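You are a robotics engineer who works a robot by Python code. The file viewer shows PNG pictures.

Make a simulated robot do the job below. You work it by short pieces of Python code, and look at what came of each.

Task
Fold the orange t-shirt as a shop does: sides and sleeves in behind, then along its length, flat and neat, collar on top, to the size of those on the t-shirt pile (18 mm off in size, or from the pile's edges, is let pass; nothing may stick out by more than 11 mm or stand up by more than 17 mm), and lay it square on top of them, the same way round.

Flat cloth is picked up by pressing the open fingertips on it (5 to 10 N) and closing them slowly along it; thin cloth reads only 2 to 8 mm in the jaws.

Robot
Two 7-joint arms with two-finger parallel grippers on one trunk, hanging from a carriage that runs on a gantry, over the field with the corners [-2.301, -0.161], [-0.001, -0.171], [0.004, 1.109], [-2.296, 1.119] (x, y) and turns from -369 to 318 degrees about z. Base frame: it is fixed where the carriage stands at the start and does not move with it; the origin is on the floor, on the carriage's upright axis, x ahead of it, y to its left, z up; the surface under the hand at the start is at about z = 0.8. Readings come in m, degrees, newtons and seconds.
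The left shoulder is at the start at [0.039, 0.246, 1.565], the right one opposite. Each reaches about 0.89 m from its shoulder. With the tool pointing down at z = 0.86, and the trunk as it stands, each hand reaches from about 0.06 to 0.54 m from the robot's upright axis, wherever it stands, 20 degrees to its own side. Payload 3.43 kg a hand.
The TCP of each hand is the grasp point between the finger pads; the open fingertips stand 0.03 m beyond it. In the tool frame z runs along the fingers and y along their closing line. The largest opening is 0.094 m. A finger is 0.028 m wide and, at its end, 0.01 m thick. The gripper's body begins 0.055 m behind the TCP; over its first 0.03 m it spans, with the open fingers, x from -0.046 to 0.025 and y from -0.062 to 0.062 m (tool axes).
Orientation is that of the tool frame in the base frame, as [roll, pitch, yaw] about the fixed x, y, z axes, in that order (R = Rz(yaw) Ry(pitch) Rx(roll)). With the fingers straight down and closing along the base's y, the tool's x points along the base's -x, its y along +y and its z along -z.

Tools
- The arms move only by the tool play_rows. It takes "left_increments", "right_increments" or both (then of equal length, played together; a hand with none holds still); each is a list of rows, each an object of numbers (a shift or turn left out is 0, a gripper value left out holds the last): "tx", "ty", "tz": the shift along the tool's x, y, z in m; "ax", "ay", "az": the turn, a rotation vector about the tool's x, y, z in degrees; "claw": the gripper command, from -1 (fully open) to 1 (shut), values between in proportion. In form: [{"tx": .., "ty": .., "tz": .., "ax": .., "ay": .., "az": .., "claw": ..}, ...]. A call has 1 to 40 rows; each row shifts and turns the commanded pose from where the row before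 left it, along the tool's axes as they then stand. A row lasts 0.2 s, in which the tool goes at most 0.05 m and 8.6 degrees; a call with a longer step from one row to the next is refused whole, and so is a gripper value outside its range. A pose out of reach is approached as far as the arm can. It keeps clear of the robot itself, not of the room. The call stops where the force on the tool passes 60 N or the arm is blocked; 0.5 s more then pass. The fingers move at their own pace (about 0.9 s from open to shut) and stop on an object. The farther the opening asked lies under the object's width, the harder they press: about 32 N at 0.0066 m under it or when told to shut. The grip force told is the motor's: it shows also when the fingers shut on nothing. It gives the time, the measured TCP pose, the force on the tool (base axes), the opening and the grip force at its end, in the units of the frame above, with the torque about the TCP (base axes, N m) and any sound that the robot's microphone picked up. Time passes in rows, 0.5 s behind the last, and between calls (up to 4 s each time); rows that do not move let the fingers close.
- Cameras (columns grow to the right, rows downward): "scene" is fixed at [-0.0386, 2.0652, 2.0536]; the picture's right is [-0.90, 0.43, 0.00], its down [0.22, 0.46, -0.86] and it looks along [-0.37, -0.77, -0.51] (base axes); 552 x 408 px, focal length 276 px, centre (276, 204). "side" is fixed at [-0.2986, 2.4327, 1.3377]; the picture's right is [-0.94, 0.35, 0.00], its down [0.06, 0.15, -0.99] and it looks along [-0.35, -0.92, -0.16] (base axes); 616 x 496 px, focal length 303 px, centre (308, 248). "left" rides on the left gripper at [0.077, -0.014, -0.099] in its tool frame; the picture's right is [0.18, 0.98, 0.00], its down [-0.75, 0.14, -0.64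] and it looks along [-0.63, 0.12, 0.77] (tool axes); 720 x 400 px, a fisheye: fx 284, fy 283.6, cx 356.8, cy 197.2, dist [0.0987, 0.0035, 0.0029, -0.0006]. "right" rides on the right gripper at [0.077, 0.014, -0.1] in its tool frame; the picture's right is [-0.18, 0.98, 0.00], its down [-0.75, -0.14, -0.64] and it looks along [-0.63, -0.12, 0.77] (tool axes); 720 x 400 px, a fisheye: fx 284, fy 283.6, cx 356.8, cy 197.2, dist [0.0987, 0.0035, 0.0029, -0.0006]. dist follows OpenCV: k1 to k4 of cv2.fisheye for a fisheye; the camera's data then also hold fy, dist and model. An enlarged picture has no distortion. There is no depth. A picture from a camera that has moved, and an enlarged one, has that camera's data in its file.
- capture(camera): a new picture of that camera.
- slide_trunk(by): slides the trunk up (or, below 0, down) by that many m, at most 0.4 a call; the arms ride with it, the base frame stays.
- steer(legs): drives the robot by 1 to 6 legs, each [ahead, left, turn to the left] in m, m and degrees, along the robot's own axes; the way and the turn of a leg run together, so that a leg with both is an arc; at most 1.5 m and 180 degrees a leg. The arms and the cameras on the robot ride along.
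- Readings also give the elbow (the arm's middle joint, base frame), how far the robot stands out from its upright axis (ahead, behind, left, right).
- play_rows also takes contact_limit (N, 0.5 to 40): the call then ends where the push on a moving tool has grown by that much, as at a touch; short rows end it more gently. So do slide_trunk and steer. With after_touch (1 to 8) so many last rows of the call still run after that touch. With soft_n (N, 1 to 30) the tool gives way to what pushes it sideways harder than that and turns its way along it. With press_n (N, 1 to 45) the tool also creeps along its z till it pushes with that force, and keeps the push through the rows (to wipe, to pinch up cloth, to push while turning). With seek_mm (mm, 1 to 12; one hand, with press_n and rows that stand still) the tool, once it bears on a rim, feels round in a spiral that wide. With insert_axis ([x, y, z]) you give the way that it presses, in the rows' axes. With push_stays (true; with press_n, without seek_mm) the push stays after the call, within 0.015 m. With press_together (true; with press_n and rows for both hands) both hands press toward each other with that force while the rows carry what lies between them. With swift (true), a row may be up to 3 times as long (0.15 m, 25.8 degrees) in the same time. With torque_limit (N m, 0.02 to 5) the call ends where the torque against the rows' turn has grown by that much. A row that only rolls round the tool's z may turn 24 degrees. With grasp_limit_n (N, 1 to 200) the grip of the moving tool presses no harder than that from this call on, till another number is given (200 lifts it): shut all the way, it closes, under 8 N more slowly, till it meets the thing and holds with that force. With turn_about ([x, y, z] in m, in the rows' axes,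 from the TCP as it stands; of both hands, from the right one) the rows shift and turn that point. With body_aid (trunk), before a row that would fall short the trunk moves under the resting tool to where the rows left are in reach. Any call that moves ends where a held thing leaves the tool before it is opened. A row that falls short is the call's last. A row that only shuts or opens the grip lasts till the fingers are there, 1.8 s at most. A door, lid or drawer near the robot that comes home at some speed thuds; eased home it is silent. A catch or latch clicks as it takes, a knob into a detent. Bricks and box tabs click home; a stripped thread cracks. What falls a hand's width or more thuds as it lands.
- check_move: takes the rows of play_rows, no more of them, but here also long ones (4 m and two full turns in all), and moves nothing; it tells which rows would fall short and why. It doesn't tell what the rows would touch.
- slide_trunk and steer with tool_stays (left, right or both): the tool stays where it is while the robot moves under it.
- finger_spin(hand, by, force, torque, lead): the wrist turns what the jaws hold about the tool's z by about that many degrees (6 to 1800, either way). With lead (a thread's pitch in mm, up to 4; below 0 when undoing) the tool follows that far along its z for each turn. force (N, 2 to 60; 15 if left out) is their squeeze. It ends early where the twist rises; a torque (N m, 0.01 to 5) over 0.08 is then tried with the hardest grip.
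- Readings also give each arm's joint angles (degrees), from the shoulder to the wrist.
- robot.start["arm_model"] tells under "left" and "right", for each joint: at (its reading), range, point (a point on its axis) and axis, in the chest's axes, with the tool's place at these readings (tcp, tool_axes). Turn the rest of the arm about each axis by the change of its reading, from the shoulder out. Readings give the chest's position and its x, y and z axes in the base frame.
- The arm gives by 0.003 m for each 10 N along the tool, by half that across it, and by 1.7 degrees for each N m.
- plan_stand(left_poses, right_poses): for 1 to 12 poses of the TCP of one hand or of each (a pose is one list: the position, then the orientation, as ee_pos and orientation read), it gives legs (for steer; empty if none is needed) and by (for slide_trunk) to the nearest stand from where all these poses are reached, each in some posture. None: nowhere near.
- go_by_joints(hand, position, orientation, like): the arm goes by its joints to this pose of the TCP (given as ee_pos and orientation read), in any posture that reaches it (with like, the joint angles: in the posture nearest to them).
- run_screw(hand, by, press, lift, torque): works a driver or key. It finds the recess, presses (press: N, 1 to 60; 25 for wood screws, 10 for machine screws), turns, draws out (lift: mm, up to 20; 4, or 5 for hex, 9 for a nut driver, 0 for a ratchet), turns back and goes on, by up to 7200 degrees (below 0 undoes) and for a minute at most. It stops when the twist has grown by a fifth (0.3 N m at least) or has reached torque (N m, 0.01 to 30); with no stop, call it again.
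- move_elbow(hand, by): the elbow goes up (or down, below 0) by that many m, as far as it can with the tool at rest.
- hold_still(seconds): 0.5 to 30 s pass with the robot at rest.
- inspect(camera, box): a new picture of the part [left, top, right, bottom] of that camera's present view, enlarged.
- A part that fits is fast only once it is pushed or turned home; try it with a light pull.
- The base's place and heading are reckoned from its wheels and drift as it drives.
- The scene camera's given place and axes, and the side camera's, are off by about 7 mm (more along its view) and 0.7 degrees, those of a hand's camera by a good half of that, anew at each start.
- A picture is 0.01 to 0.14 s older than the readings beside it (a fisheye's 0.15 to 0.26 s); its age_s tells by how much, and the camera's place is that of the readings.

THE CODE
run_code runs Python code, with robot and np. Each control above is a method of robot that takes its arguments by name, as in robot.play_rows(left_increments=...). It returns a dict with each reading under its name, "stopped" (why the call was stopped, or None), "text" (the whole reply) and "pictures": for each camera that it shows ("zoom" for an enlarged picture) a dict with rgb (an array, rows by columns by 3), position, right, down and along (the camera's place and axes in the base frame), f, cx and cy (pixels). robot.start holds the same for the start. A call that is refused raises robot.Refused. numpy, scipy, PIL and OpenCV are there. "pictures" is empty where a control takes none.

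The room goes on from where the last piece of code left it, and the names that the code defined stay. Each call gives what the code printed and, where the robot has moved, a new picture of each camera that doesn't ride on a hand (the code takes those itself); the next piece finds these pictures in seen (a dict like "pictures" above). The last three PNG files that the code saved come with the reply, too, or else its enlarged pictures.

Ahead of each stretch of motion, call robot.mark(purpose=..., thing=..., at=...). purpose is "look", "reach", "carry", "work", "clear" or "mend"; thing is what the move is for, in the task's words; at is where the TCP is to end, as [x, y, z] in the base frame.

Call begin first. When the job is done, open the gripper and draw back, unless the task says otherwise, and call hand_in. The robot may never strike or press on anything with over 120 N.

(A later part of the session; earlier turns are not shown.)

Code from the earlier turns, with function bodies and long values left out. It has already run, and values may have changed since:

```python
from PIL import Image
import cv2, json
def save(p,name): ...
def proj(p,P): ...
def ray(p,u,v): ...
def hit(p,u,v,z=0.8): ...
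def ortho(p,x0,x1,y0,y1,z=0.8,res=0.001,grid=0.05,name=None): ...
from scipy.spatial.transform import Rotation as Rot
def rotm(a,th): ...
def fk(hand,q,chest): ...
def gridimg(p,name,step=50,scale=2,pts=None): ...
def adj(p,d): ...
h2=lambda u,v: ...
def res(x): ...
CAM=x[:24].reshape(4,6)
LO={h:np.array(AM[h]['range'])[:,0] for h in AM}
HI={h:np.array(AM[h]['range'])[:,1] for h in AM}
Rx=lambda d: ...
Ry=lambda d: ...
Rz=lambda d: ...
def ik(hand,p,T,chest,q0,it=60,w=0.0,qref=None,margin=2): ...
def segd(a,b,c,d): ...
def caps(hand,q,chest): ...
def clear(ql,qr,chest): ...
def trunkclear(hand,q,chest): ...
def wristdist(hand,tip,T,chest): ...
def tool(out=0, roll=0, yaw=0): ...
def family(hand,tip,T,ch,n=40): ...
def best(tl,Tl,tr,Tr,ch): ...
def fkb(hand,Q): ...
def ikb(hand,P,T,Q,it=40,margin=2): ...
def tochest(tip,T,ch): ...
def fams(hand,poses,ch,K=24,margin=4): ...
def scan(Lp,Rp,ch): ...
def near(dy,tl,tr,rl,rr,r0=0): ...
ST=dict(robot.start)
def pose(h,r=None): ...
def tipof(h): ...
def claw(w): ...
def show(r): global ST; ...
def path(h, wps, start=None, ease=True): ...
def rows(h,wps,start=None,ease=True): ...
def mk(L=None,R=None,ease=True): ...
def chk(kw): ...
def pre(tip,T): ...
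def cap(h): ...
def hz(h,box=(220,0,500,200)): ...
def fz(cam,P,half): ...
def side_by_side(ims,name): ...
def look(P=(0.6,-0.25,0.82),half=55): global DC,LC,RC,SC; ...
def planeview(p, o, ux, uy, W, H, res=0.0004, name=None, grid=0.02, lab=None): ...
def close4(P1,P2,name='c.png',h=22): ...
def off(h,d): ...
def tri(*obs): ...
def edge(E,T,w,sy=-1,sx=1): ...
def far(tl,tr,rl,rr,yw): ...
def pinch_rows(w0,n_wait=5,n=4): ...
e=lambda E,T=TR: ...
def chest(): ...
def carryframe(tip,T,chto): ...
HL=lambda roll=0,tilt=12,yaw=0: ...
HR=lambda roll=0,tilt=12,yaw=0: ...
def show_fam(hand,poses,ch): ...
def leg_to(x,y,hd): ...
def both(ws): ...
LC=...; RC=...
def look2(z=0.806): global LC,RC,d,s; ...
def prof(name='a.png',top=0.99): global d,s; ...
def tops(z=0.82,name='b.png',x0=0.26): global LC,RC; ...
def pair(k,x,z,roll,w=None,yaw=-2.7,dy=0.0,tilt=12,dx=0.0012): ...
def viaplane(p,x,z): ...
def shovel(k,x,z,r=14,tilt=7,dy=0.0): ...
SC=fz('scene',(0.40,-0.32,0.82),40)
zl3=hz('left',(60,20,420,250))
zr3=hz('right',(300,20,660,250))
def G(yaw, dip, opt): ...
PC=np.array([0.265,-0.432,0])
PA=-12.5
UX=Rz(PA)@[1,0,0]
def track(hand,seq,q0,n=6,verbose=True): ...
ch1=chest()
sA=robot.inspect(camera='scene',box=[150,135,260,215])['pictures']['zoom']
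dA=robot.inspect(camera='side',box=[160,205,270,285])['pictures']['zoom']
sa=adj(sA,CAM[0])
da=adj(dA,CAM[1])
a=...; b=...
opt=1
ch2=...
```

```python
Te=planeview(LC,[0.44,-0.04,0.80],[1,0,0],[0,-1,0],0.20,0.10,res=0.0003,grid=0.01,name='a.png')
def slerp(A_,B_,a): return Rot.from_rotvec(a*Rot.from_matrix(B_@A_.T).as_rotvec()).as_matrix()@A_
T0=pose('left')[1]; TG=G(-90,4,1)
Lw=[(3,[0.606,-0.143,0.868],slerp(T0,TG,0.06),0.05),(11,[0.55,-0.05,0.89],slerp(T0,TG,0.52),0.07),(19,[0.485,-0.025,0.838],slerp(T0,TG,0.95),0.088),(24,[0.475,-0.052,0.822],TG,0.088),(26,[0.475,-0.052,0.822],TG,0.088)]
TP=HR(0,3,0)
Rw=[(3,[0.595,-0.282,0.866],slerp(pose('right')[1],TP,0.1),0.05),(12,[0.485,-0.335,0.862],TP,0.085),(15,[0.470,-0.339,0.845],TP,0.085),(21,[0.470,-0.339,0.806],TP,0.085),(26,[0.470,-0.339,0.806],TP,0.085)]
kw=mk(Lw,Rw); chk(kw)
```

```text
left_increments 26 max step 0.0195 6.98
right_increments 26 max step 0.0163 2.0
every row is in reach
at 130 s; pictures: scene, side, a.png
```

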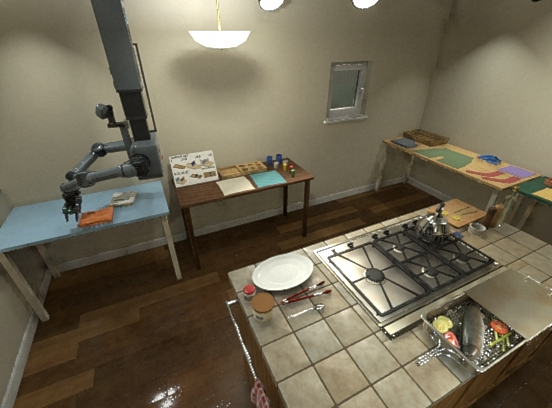

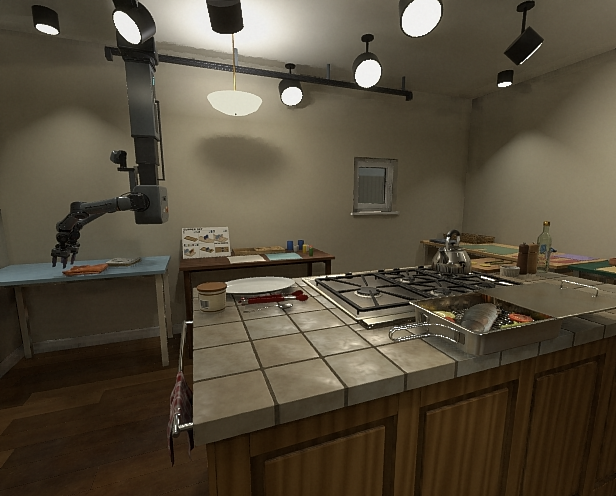

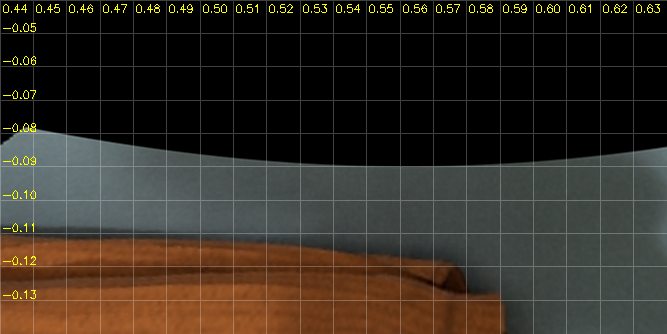

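```python
robot.mark(purpose='reach',thing='orange t-shirt, folded: edge for the left jaws',at=[0.475,-0.022,0.824])
show(robot.play_rows(**kw))
LC=cap('left'); RC=cap('right')
Image.fromarray(np.vstack([LC['rgb'],RC['rgb']])).save('a.png')
planeview(RC,[0.32,-0.06,0.808],[1,0,0],[0,-1,0],0.32,0.34,res=0.0005,grid=0.02,name='b.png')
s=fz('scene',(0.46,-0.15,0.83),32); d=fz('side',(0.46,-0.15,0.83),34); side_by_side([s['rgb'],d['rgb']],'c.png')
```

```text
t 135.2 stopped: None
left tip [ 0.4749 -0.0523  0.8217] z [ 0.   -1.   -0.07] y [-0.   -0.07  1.  ] F [1.2, 0.6, -0.8] w 0.0886 g 0.0 q [47, 31, -112, 52, 41, 57, -17] el [0.276, 0.283, 1.097]
right tip [ 0.4703 -0.3391  0.8056] z [ 0.    0.05 -1.  ] y [-1.  0. -0.] F [1.1, 2.3, 0.6] w 0.0846 g 0.0 q [85, 29, -124, 82, -52, 2, 50] el [0.294, -0.503, 1.271]
base [-0.0174, -0.0873, -5.5] [-0.0156, -0.0863, 1.3144]
["left joints allow a turn about the tool's z of: [190.0, -290.0]", "right joints allow a turn about the tool's z of: [140.0, -230.0]"]
at 135 s; pictures: scene, side, a.png, b.png, c.png
```

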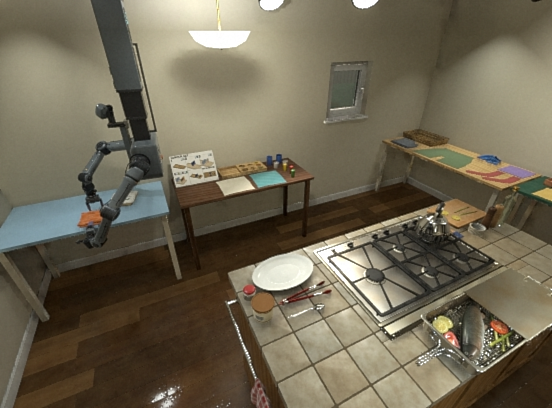

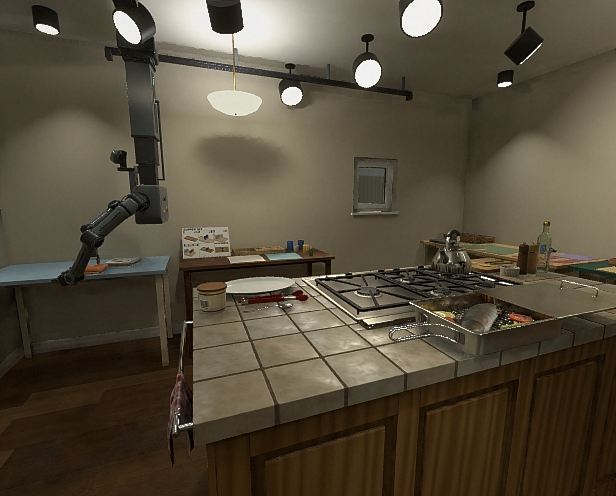

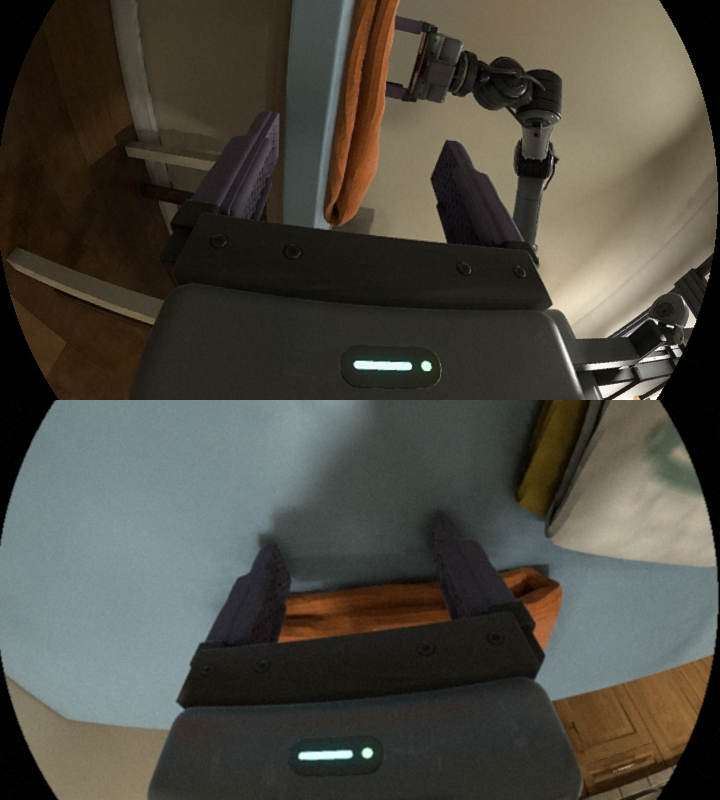

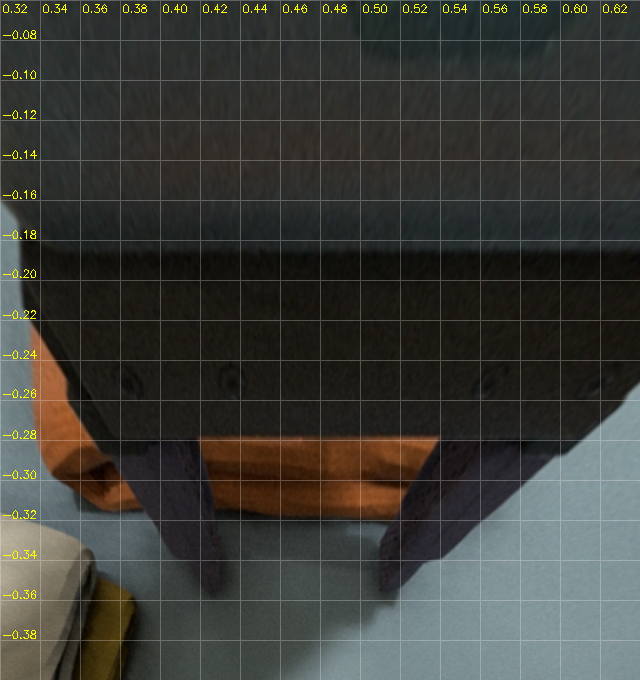

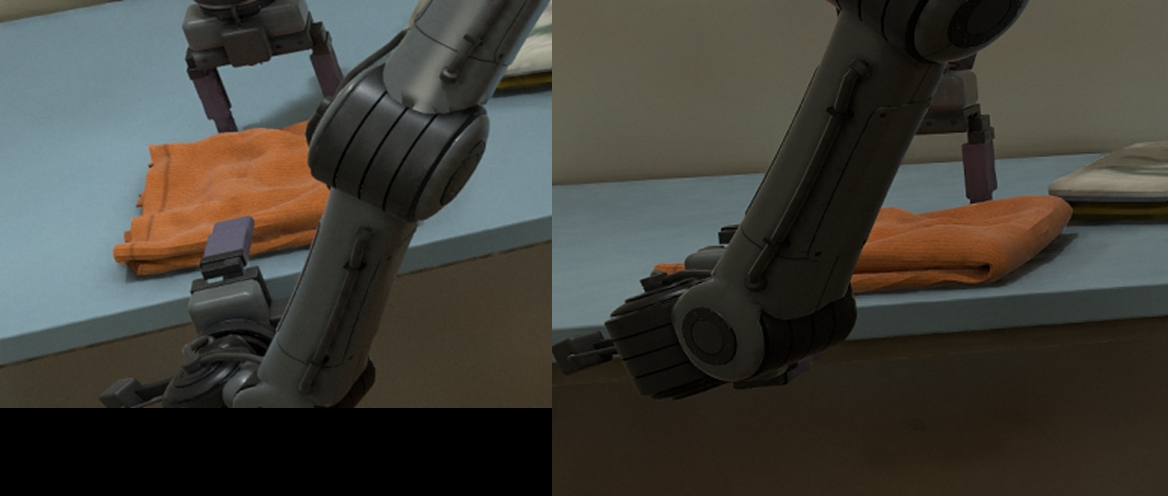

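```python
Lw=[(4,[0.475,-0.064,0.822],TG,None),(16,[0.475,-0.064,0.822],TG,None)]
Rw=[(3,[0.470,-0.329,0.805],TP,None),(14,[0.470,-0.248,0.805],TP,None),(16,[0.470,-0.248,0.805],TP,None)]
kw=mk(Lw,Rw); r=robot.check_move(**kw); print(r['text'][:200])
if 'every row' in r['text']:
    robot.mark(purpose='work',thing='orange t-shirt, folded: push its edge into the left jaws',at=[0.47,-0.235,0.835])
    show(robot.play_rows(**kw))
    LC=cap('left'); RC=cap('right')
    Image.fromarray(np.vstack([LC['rgb'],RC['rgb']])).save('a.png')
    side_by_side([hz('left',(230,0,500,260))['rgb'],planeview(RC,[0.32,-0.16,0.808],[1,0,0],[0,-1,0],0.32,0.14,res=0.0005,grid=0.02)],'b.png')
    s=fz('scene',(0.46,-0.12,0.83),28); d=fz('side',(0.46,-0.12,0.83),30); side_by_side([s['rgb'],d['rgb']],'c.png')
```

```text
every row is in reach
t 138.5 stopped: None
left tip [ 0.4755 -0.0636  0.8218] z [-0.   -1.   -0.07] y [-0.   -0.07  1.  ] F [1.4, -0.1, -0.1] w 0.0886 g 0.1 q [47, 30, -112, 52, 40, 56, -17] el [0.278, 0.276, 1.096]
right tip [ 0.4703 -0.2482  0.8054] z [ 0.    0.06 -1.  ] y [-1. -0. -0.] F [0.3, 1.1, 0.7] w 0.0846 g 0.1 q [83, 18, -121, 80, -54, 1, 57] el [0.318, -0.447, 1.26]
base [-0.0174, -0.0873, -5.5] [-0.0156, -0.0863, 1.3146]
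["left joints allow a turn about the tool's z of: [200.0, -290.0]", "right joints allow a turn about the tool's z of: [130.0, -240.0]"]
at 139 s; pictures: scene, side, a.png, b.png, c.png
```

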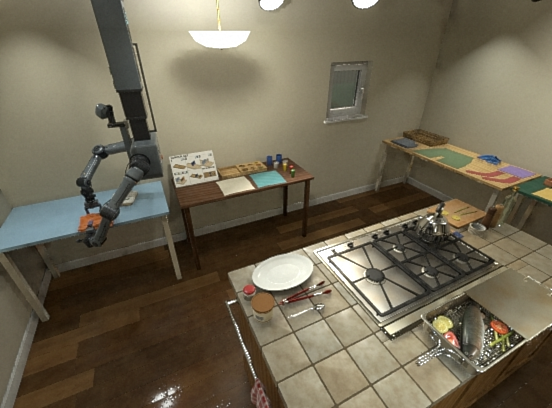

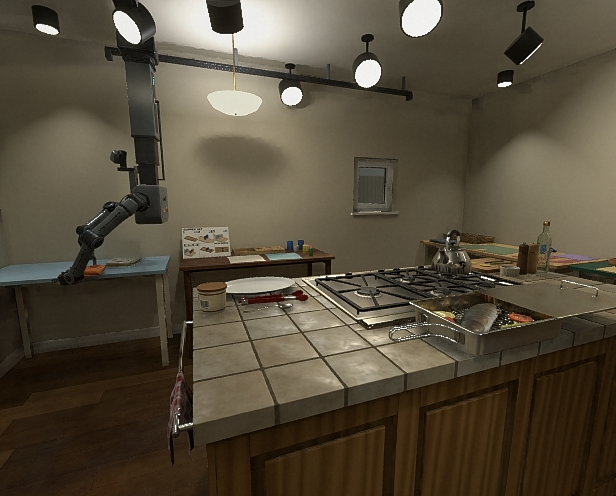

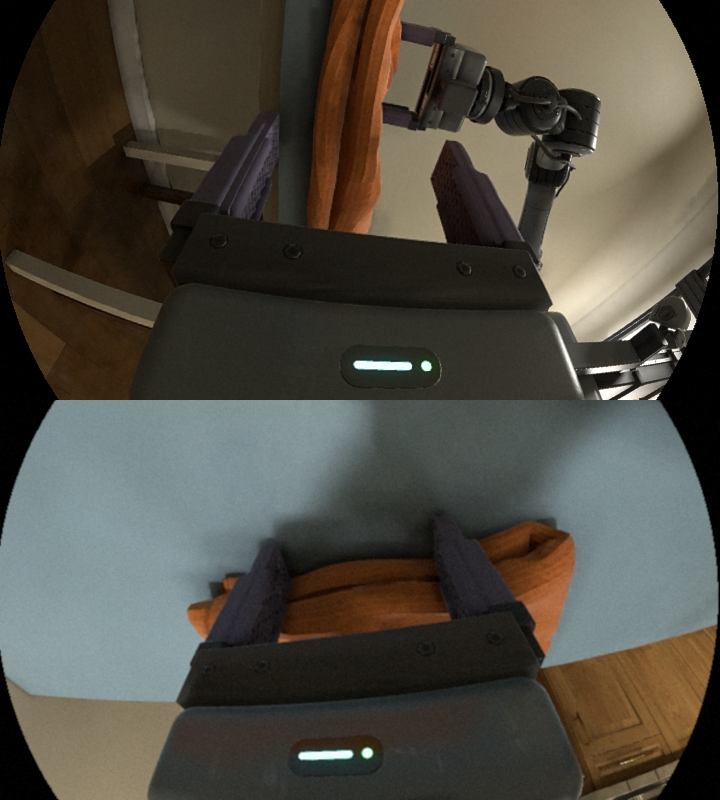

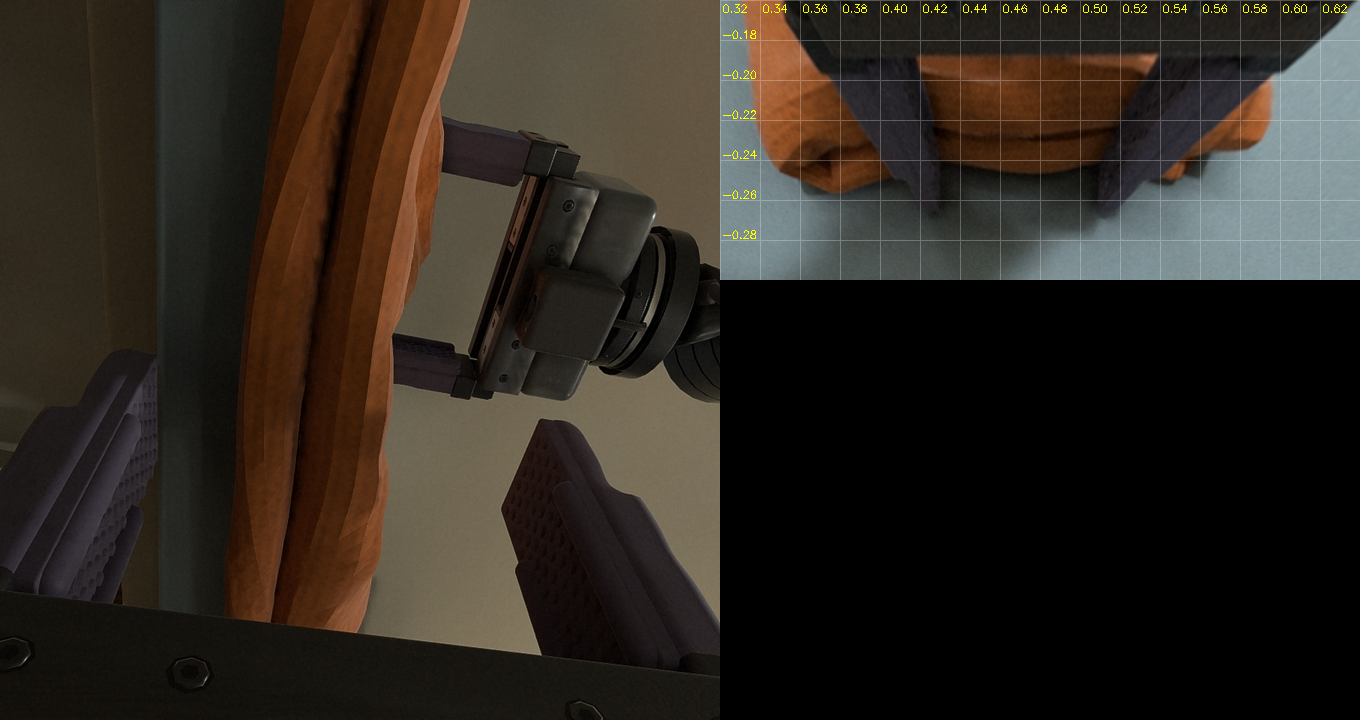

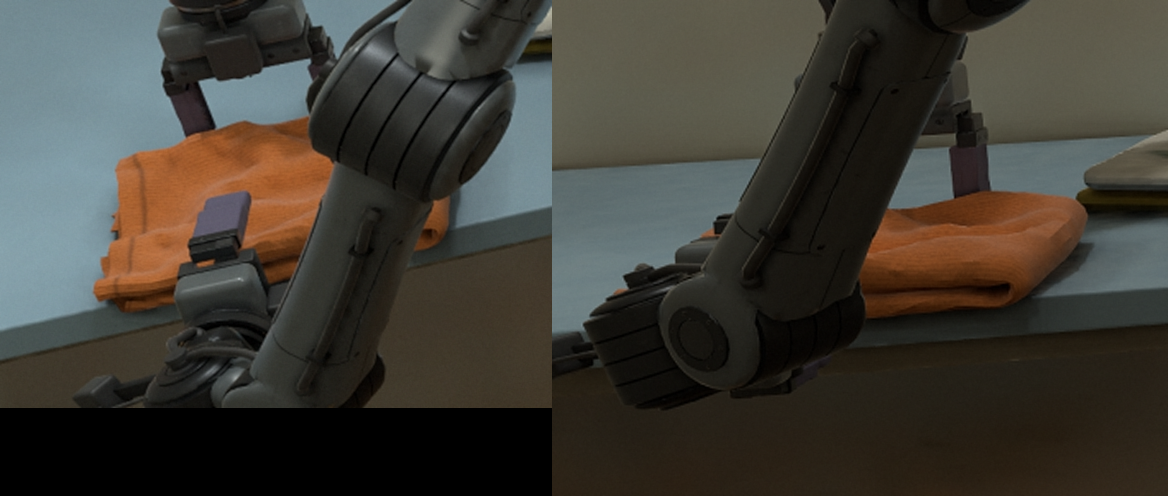

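```python
Rw=[(6,[0.470,-0.218,0.805],TP,None),(8,[0.470,-0.218,0.805],TP,None)]
show(robot.play_rows(**mk(None,Rw)))
LC=cap('left'); RC=cap('right')
side_by_side([hz('left',(230,0,500,260))['rgb'],planeview(RC,[0.32,-0.13,0.808],[1,0,0],[0,-1,0],0.32,0.14,res=0.0005,grid=0.02)],'b.png')
s=fz('scene',(0.46,-0.10,0.83),28); d=fz('side',(0.46,-0.10,0.83),30); side_by_side([s['rgb'],d['rgb']],'c.png')
planeview(s,[0.32,0.04,0.81],[1,0,0],[0,-1,0],0.32,0.32,res=0.0005,grid=0.02,name='a.png');
```

```text
t 140.8 stopped: None
left tip [ 0.4755 -0.0637  0.8217] z [-0.   -1.   -0.07] y [-0.   -0.07  1.  ] F [1.3, -0.2, 0.1] w 0.0886 g 0.0 q [47, 30, -112, 52, 40, 56, -17] el [0.278, 0.276, 1.096]
right tip [ 0.4699 -0.2175  0.8043] z [ 0.    0.06 -1.  ] y [-1. -0. -0.] F [0.5, 1.3, 1.2] w 0.0846 g 0.0 q [82, 15, -120, 78, -55, 0, 59] el [0.324, -0.425, 1.254]
base [-0.0174, -0.0873, -5.5] [-0.0156, -0.0863, 1.3146]
["right joints allow a turn about the tool's z of: [130.0, -250.0]"]
at 142 s; pictures: scene, side, b.png, c.png, a.png
```

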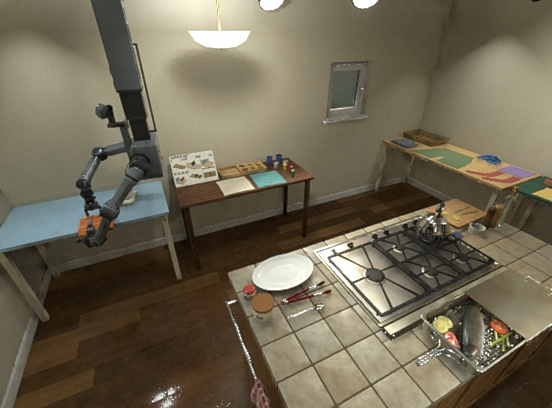

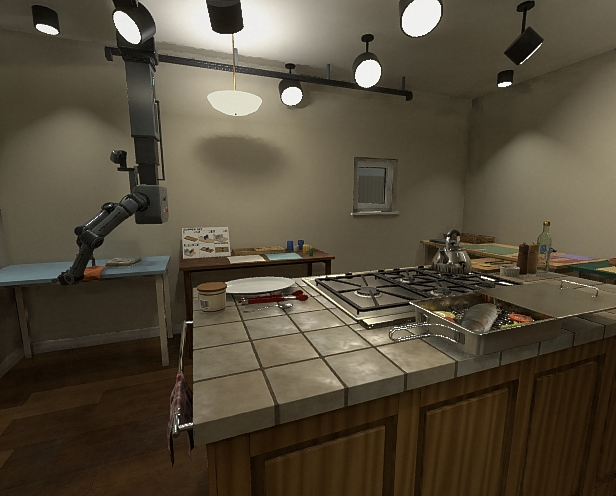

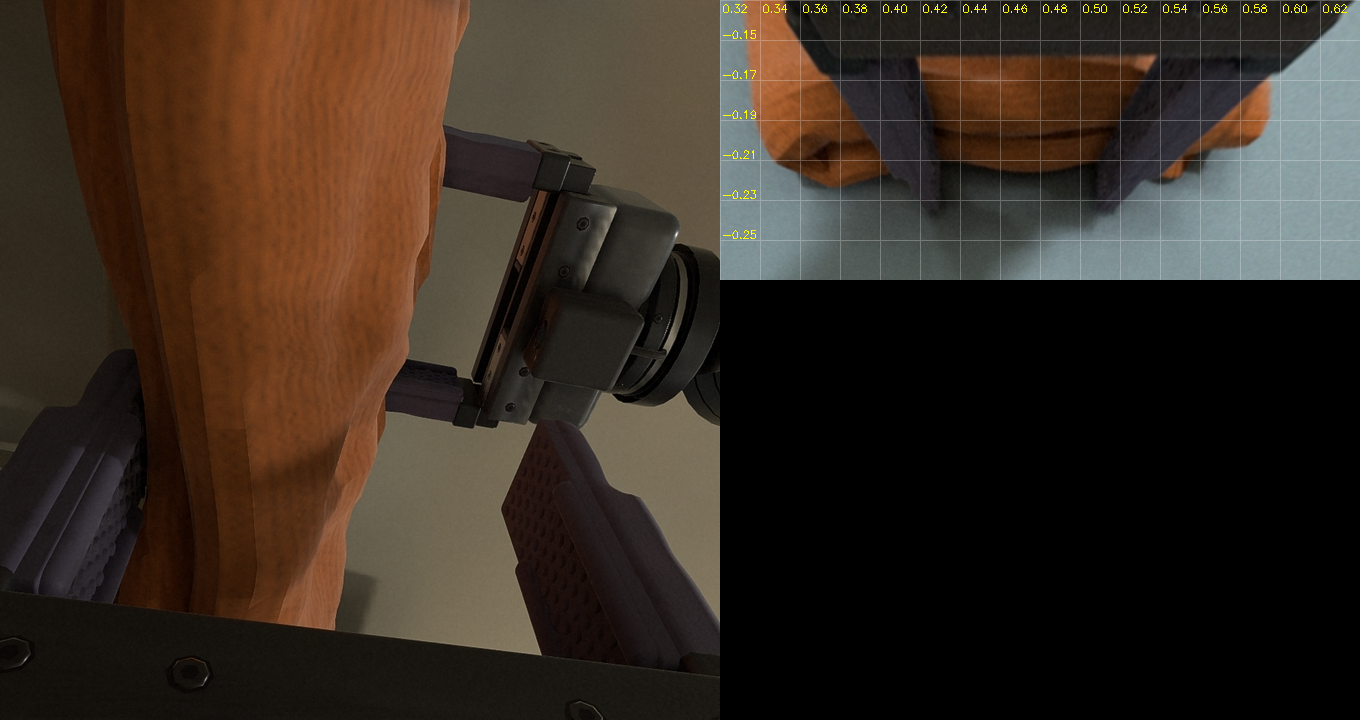

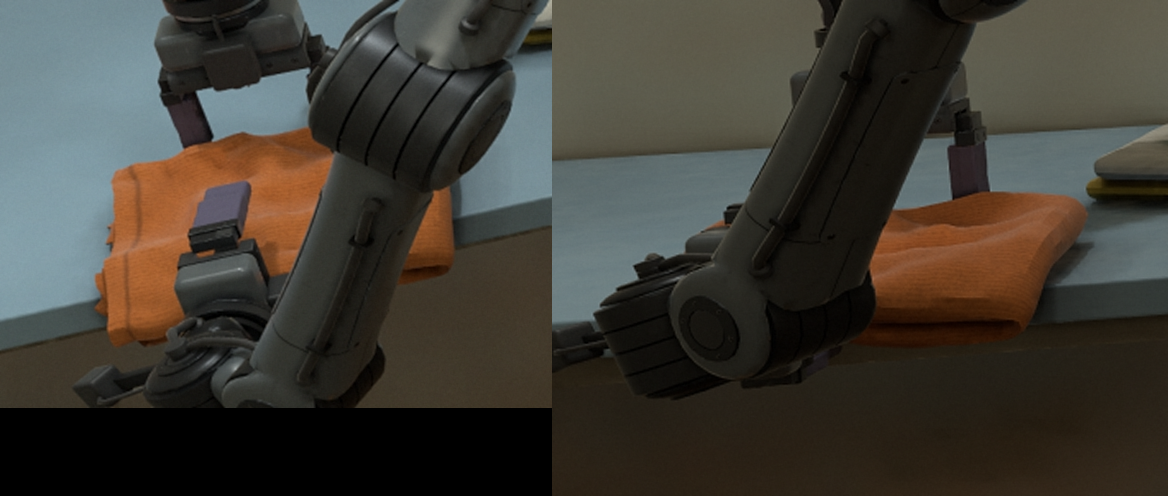

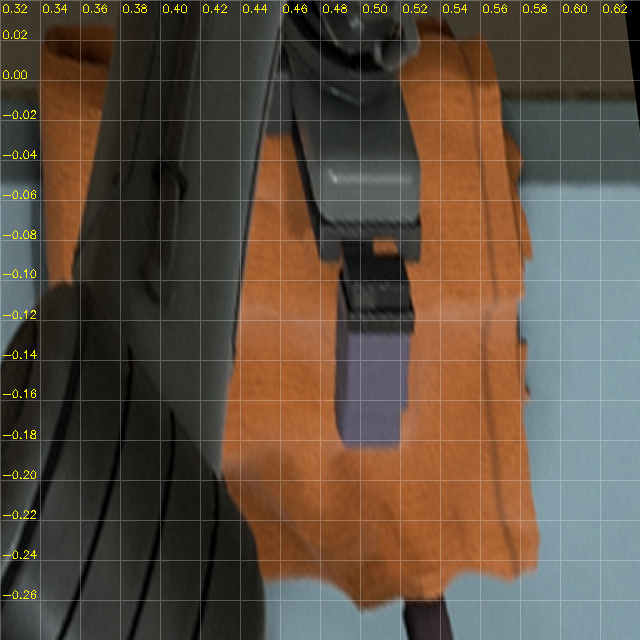

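```python
Lw=[(1,[0.4755,-0.0637,0.8217],TG,0.080),(4,[0.4755,-0.0640,0.818],TG,0.045),(8,[0.4755,-0.0645,0.809],TG,0.016),(9,[0.4755,-0.0645,0.809],TG,0.0),(13,[0.4755,-0.0645,0.809],TG,0.0)]
Rw=[(3,[0.470,-0.222,0.805],TP,None),(7,[0.470,-0.245,0.812],TP,None),(13,[0.46,-0.29,0.90],TP,None)]
kw=mk(Lw,Rw); r=robot.check_move(**kw); print(r['text'][:200])
if 'every row' in r['text']:
    robot.mark(purpose='reach',thing='orange t-shirt, folded: grip its side',at=[0.4755,-0.0345,0.811])
    show(robot.play_rows(**kw))
    LC=cap('left'); RC=cap('right')
    Image.fromarray(np.vstack([LC['rgb'],RC['rgb']])).save('a.png')
    planeview(RC,[0.30,0.04,0.815],[1,0,0],[0,-1,0],0.34,0.32,res=0.0005,grid=0.02,name='b.png')
    s=fz('scene',(0.46,-0.10,0.83),28); d=fz('side',(0.46,-0.10,0.83),30); side_by_side([s['rgb'],d['rgb']],'c.png')
```

```text
every row is in reach
t 144.8 stopped: None
left tip [ 0.4746 -0.0643  0.8099] z [ 0.   -1.   -0.07] y [ 0.01 -0.07  1.  ] F [-0.5, 1.0, -0.5] w 0.0099 g 29.7 q [46, 28, -111, 49, 40, 57, -17] el [0.274, 0.27, 1.087]
right tip [ 0.4594 -0.2892  0.9008] z [-0.    0.05 -1.  ] y [-1.    0.01  0.  ] F [0.7, -0.2, 0.2] w 0.0846 g 0.0 q [94, 29, -118, 94, -62, 3, 60] el [0.297, -0.503, 1.322]
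base [-0.0174, -0.0873, -5.5] [-0.0155, -0.0861, 1.3132]
["left joints allow a turn about the tool's z of: [190.0, -280.0]", "right joints allow a turn about the tool's z of: [120.0, -240.0]"]
at 145 s; pictures: scene, side, a.png, b.png, c.png
```

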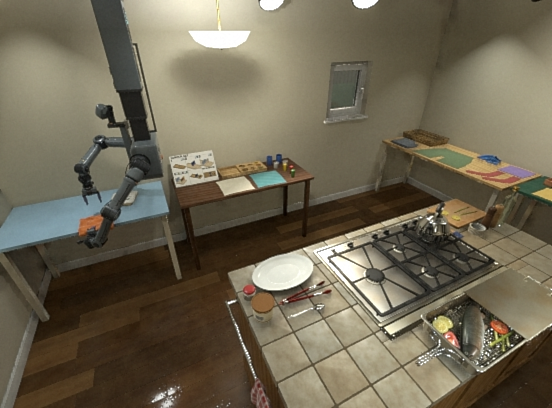

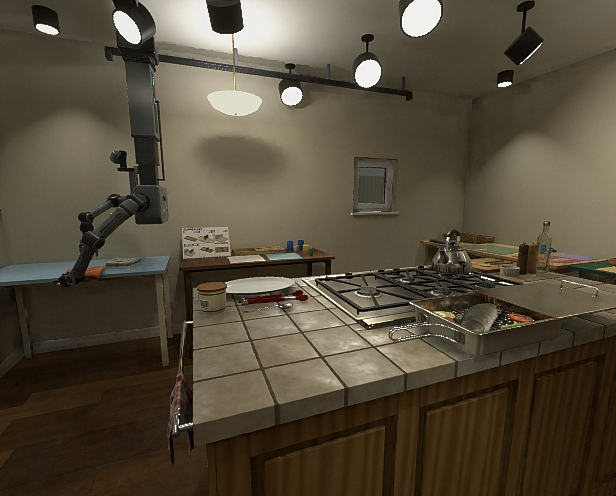

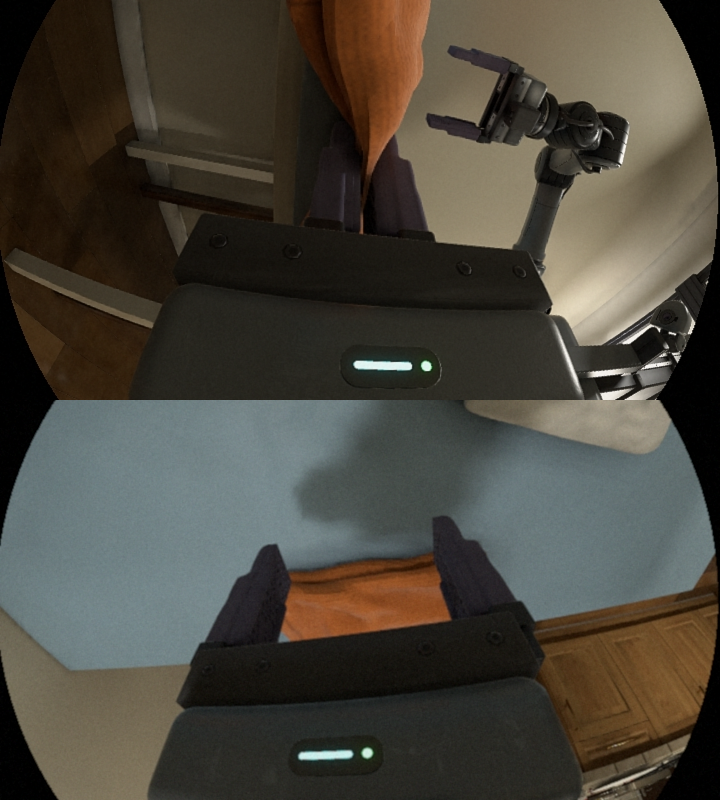

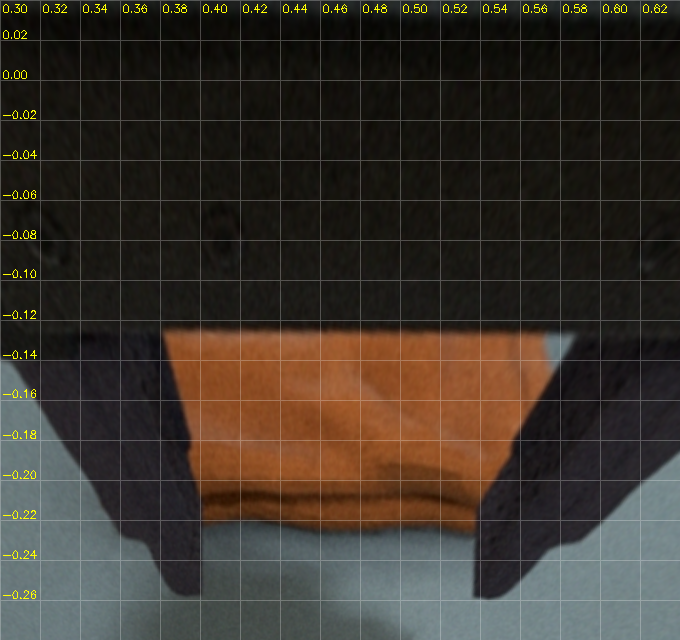

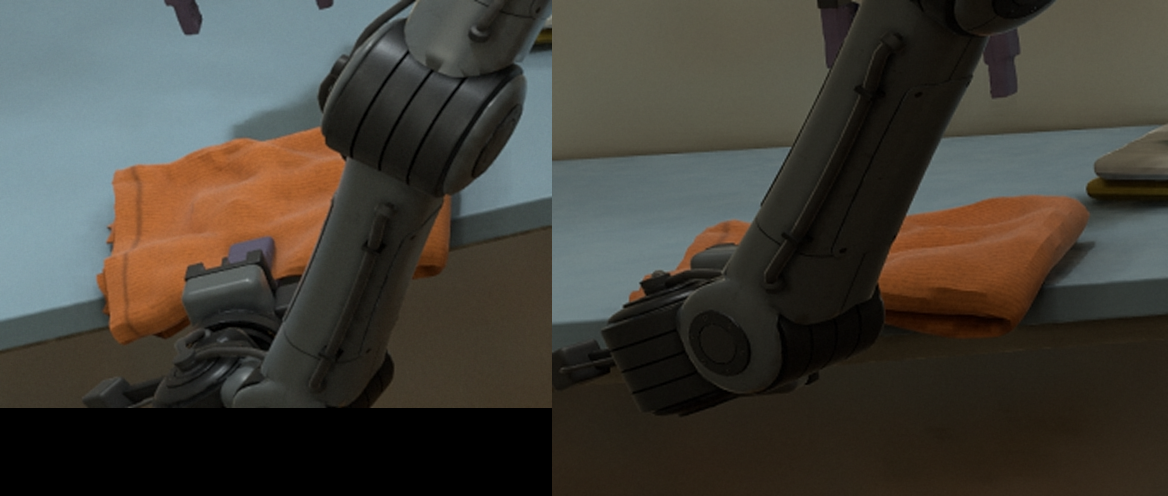

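```python
ch2=[-0.285,-0.07,ST['chest position'][2],-45]
pe,Te=carryframe(PC+0.075*UX+[0,0,1.035],G(PA,76,-1),ch2); print(pe,Te.round(2))
Tm=G(-90,82,1)
Lw=[(3,[0.4746,-0.065,0.838],G(-90,14,1),None),(8,[0.476,-0.085,0.905],G(-90,42,1),None),(13,[0.482,-0.105,0.970],G(-90,68,1),None),(17,[0.505,-0.10,1.018],Rz(-6)@Tm,None),
    (24,(np.array([0.505,-0.10,1.035])+pe)/2,slerp(Tm,Te,0.55),None),(32,pe,Te,None),(34,pe,Te,None)]
Rw=[(12,[0.345,-0.285,1.0],HR(0,10,-10),0.0846),(34,[0.345,-0.285,1.0],HR(0,10,-10),0.0846)]
kw=mk(Lw,Rw); chk(kw)
seq=[(p,T,chest()) for k,p,T,w in Lw[:-1]]+[(PC+u*UX+[0,0,z],G(PA,dip,-1),ch2) for u,z,dip in ((0.075,1.035,76),(0.05,0.965,60),(0.0,0.90,45),(-0.058,0.848,35),(-0.08,0.875,50),(-0.12,0.92,55))]
print(track('left',seq,ST['left_joint angles'])[0])
```

```text
[0.70597933 0.01846421 1.035     ] [[ 0.45 -0.86  0.22]
 [-0.89 -0.44  0.11]
 [ 0.   -0.24 -0.97]]
left_increments 34 max step 0.0188 6.08
right_increments 34 max step 0.0188 1.5
every row is in reach
   [ 0.47 -0.06  0.84] err 0.000 [  61   36 -124   71   29   42  -23] elbow [0.31 0.31 1.16]
   [ 0.48 -0.08  0.9 ] err 0.000 [  89   39 -128   98   -8   16  -23] elbow [0.34 0.32 1.29]
   [ 0.48 -0.1   0.97] err 0.000 [ 103   25 -121  100  -41   11   -8] elbow [0.37 0.24 1.37]
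   [ 0.5  -0.1   1.02] err 0.000 [ 109   14 -119   90  -57   21  -13] elbow [0.37 0.18 1.41]
   [ 0.61 -0.04  1.03] err 0.000 [ 112    6 -131   71  -60   28  -53] elbow [0.37 0.14 1.42]
   [0.71 0.02 1.03] err 0.000 [ 107    1 -141   49  -57   31  -93] elbow [0.38 0.11 1.39]
   [ 0.34 -0.45  1.03] err 0.000 [ 104    2 -135   45  -63   27  -99] elbow [ 0.14 -0.17  1.37]
   [ 0.31 -0.44  0.96] err 0.000 [  99    6 -128   65  -61   -7  -86] elbow [ 0.16 -0.16  1.35]
   [ 0.26 -0.43  0.9 ] err 0.000 [  89    1 -127   70  -67  -32  -72] elbow [ 0.14 -0.18  1.29]
   [ 0.21 -0.42  0.85] err 0.000 [  76   -6 -126   65  -76  -50  -61] elbow [ 0.1  -0.19  1.22]
   [ 0.19 -0.41  0.88] err 0.000 [  82    2 -117   76  -77  -39  -67] elbow [ 0.14 -0.17  1.25]
   [ 0.15 -0.41  0.92] err 0.000 [  92    1 -119   86  -80  -27  -57] elbow [ 0.14 -0.18  1.31]
0.0001808606265216208
at 145 s; pictures: scene, side
```

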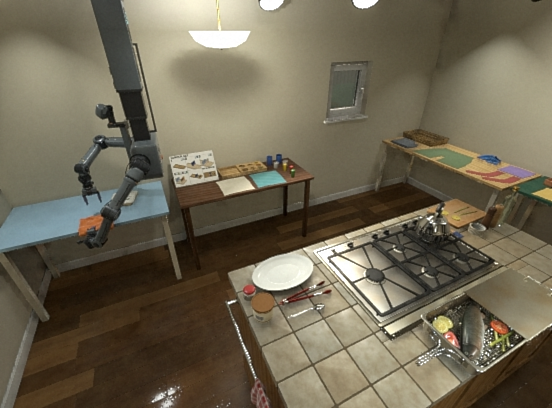

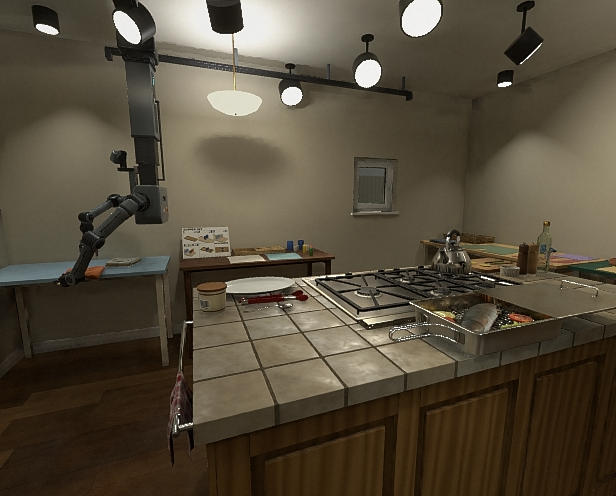

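```python
robot.mark(purpose='carry',thing='orange t-shirt, folded: turn over and carry to the pile',at=[0.185,-0.414,0.866])
show(robot.play_rows(**kw))
LC=cap('left'); RC=cap('right')
Image.fromarray(np.vstack([LC['rgb'],RC['rgb']])).save('a.png')
P=tipof('left')+[0,0,-0.06]
s=fz('scene',P,26); d=fz('side',P,28); side_by_side([s['rgb'],d['rgb']],'c.png')
```

```text
t 151.7 stopped: None
left tip [0.706  0.0194 1.0347] z [ 0.22  0.11 -0.97] y [-0.86 -0.44 -0.24] F [-1.1, 0.3, -1.0] w 0.0092 g 27.4 q [103, 2, -131, 43, -66, 24, -102] el [0.38, 0.113, 1.368]
right tip [ 0.345  -0.2854  0.9999] z [ 0.02  0.17 -0.99] y [-0.98  0.18  0.01] F [0.3, 3.2, -2.3] w 0.0846 g 0.0 q [104, 48, -111, 128, -66, 2, 84] el [0.224, -0.588, 1.363]
base [-0.0174, -0.0873, -5.5] [-0.0156, -0.0862, 1.3137]
["left joints allow a turn about the tool's z of: [80.0, -300.0]", "right joints allow a turn about the tool's z of: [90.0, -260.0]"]
at 152 s; pictures: scene, side, a.png, c.png
```

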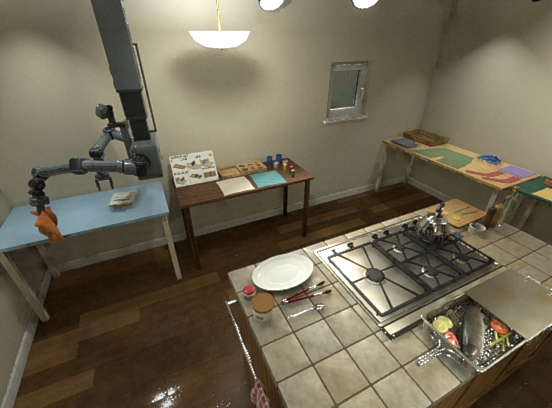

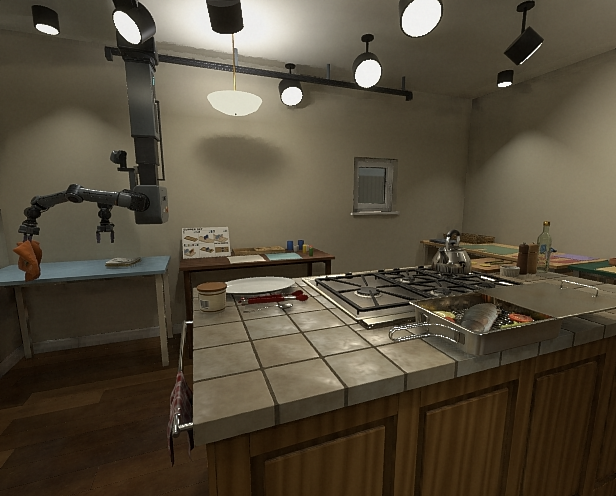

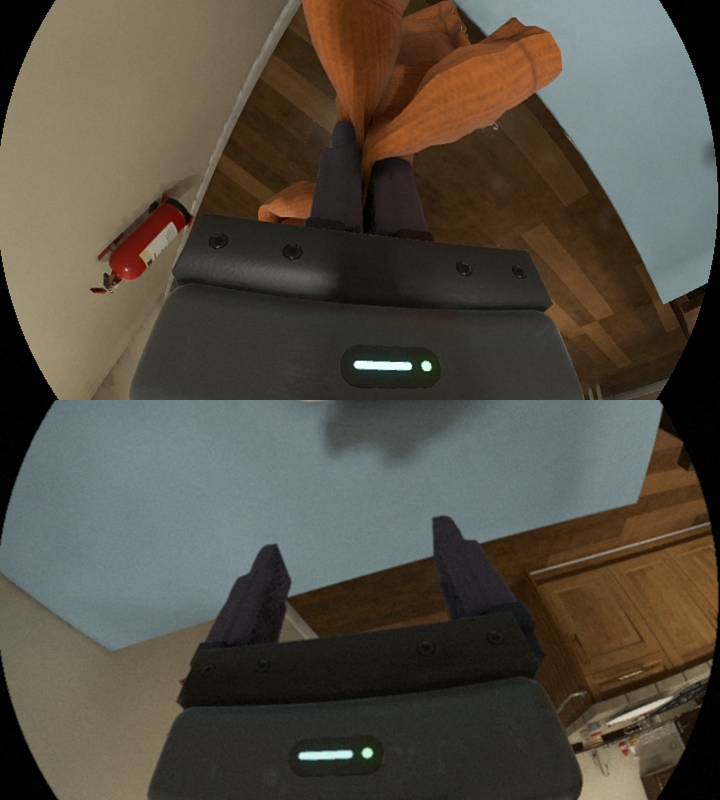

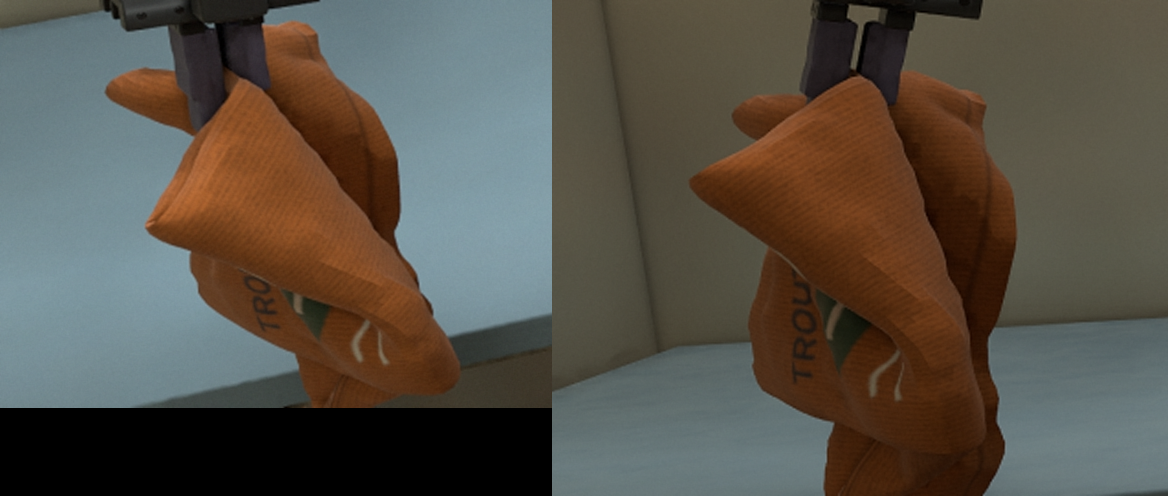

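```python
P=tipof('left')+[0,0,-0.11]
s=fz('scene',P,42); d=fz('side',P,34); 
side_by_side([cv2.resize(s['rgb'],None,fx=1.5,fy=1.5,interpolation=cv2.INTER_CUBIC),cv2.resize(d['rgb'],None,fx=1.3,fy=1.3,interpolation=cv2.INTER_CUBIC)],'a.png')
zl=hz('left',(240,0,600,240)); save(zl,'b.png')
planeview(d,[0.84,0.02,1.10],[-1,0,0],[0,0,-1],0.26,0.34,res=0.0005,grid=0.02,name='c.png');
```

```text
at 154 s; pictures: a.png, b.png, c.png
```

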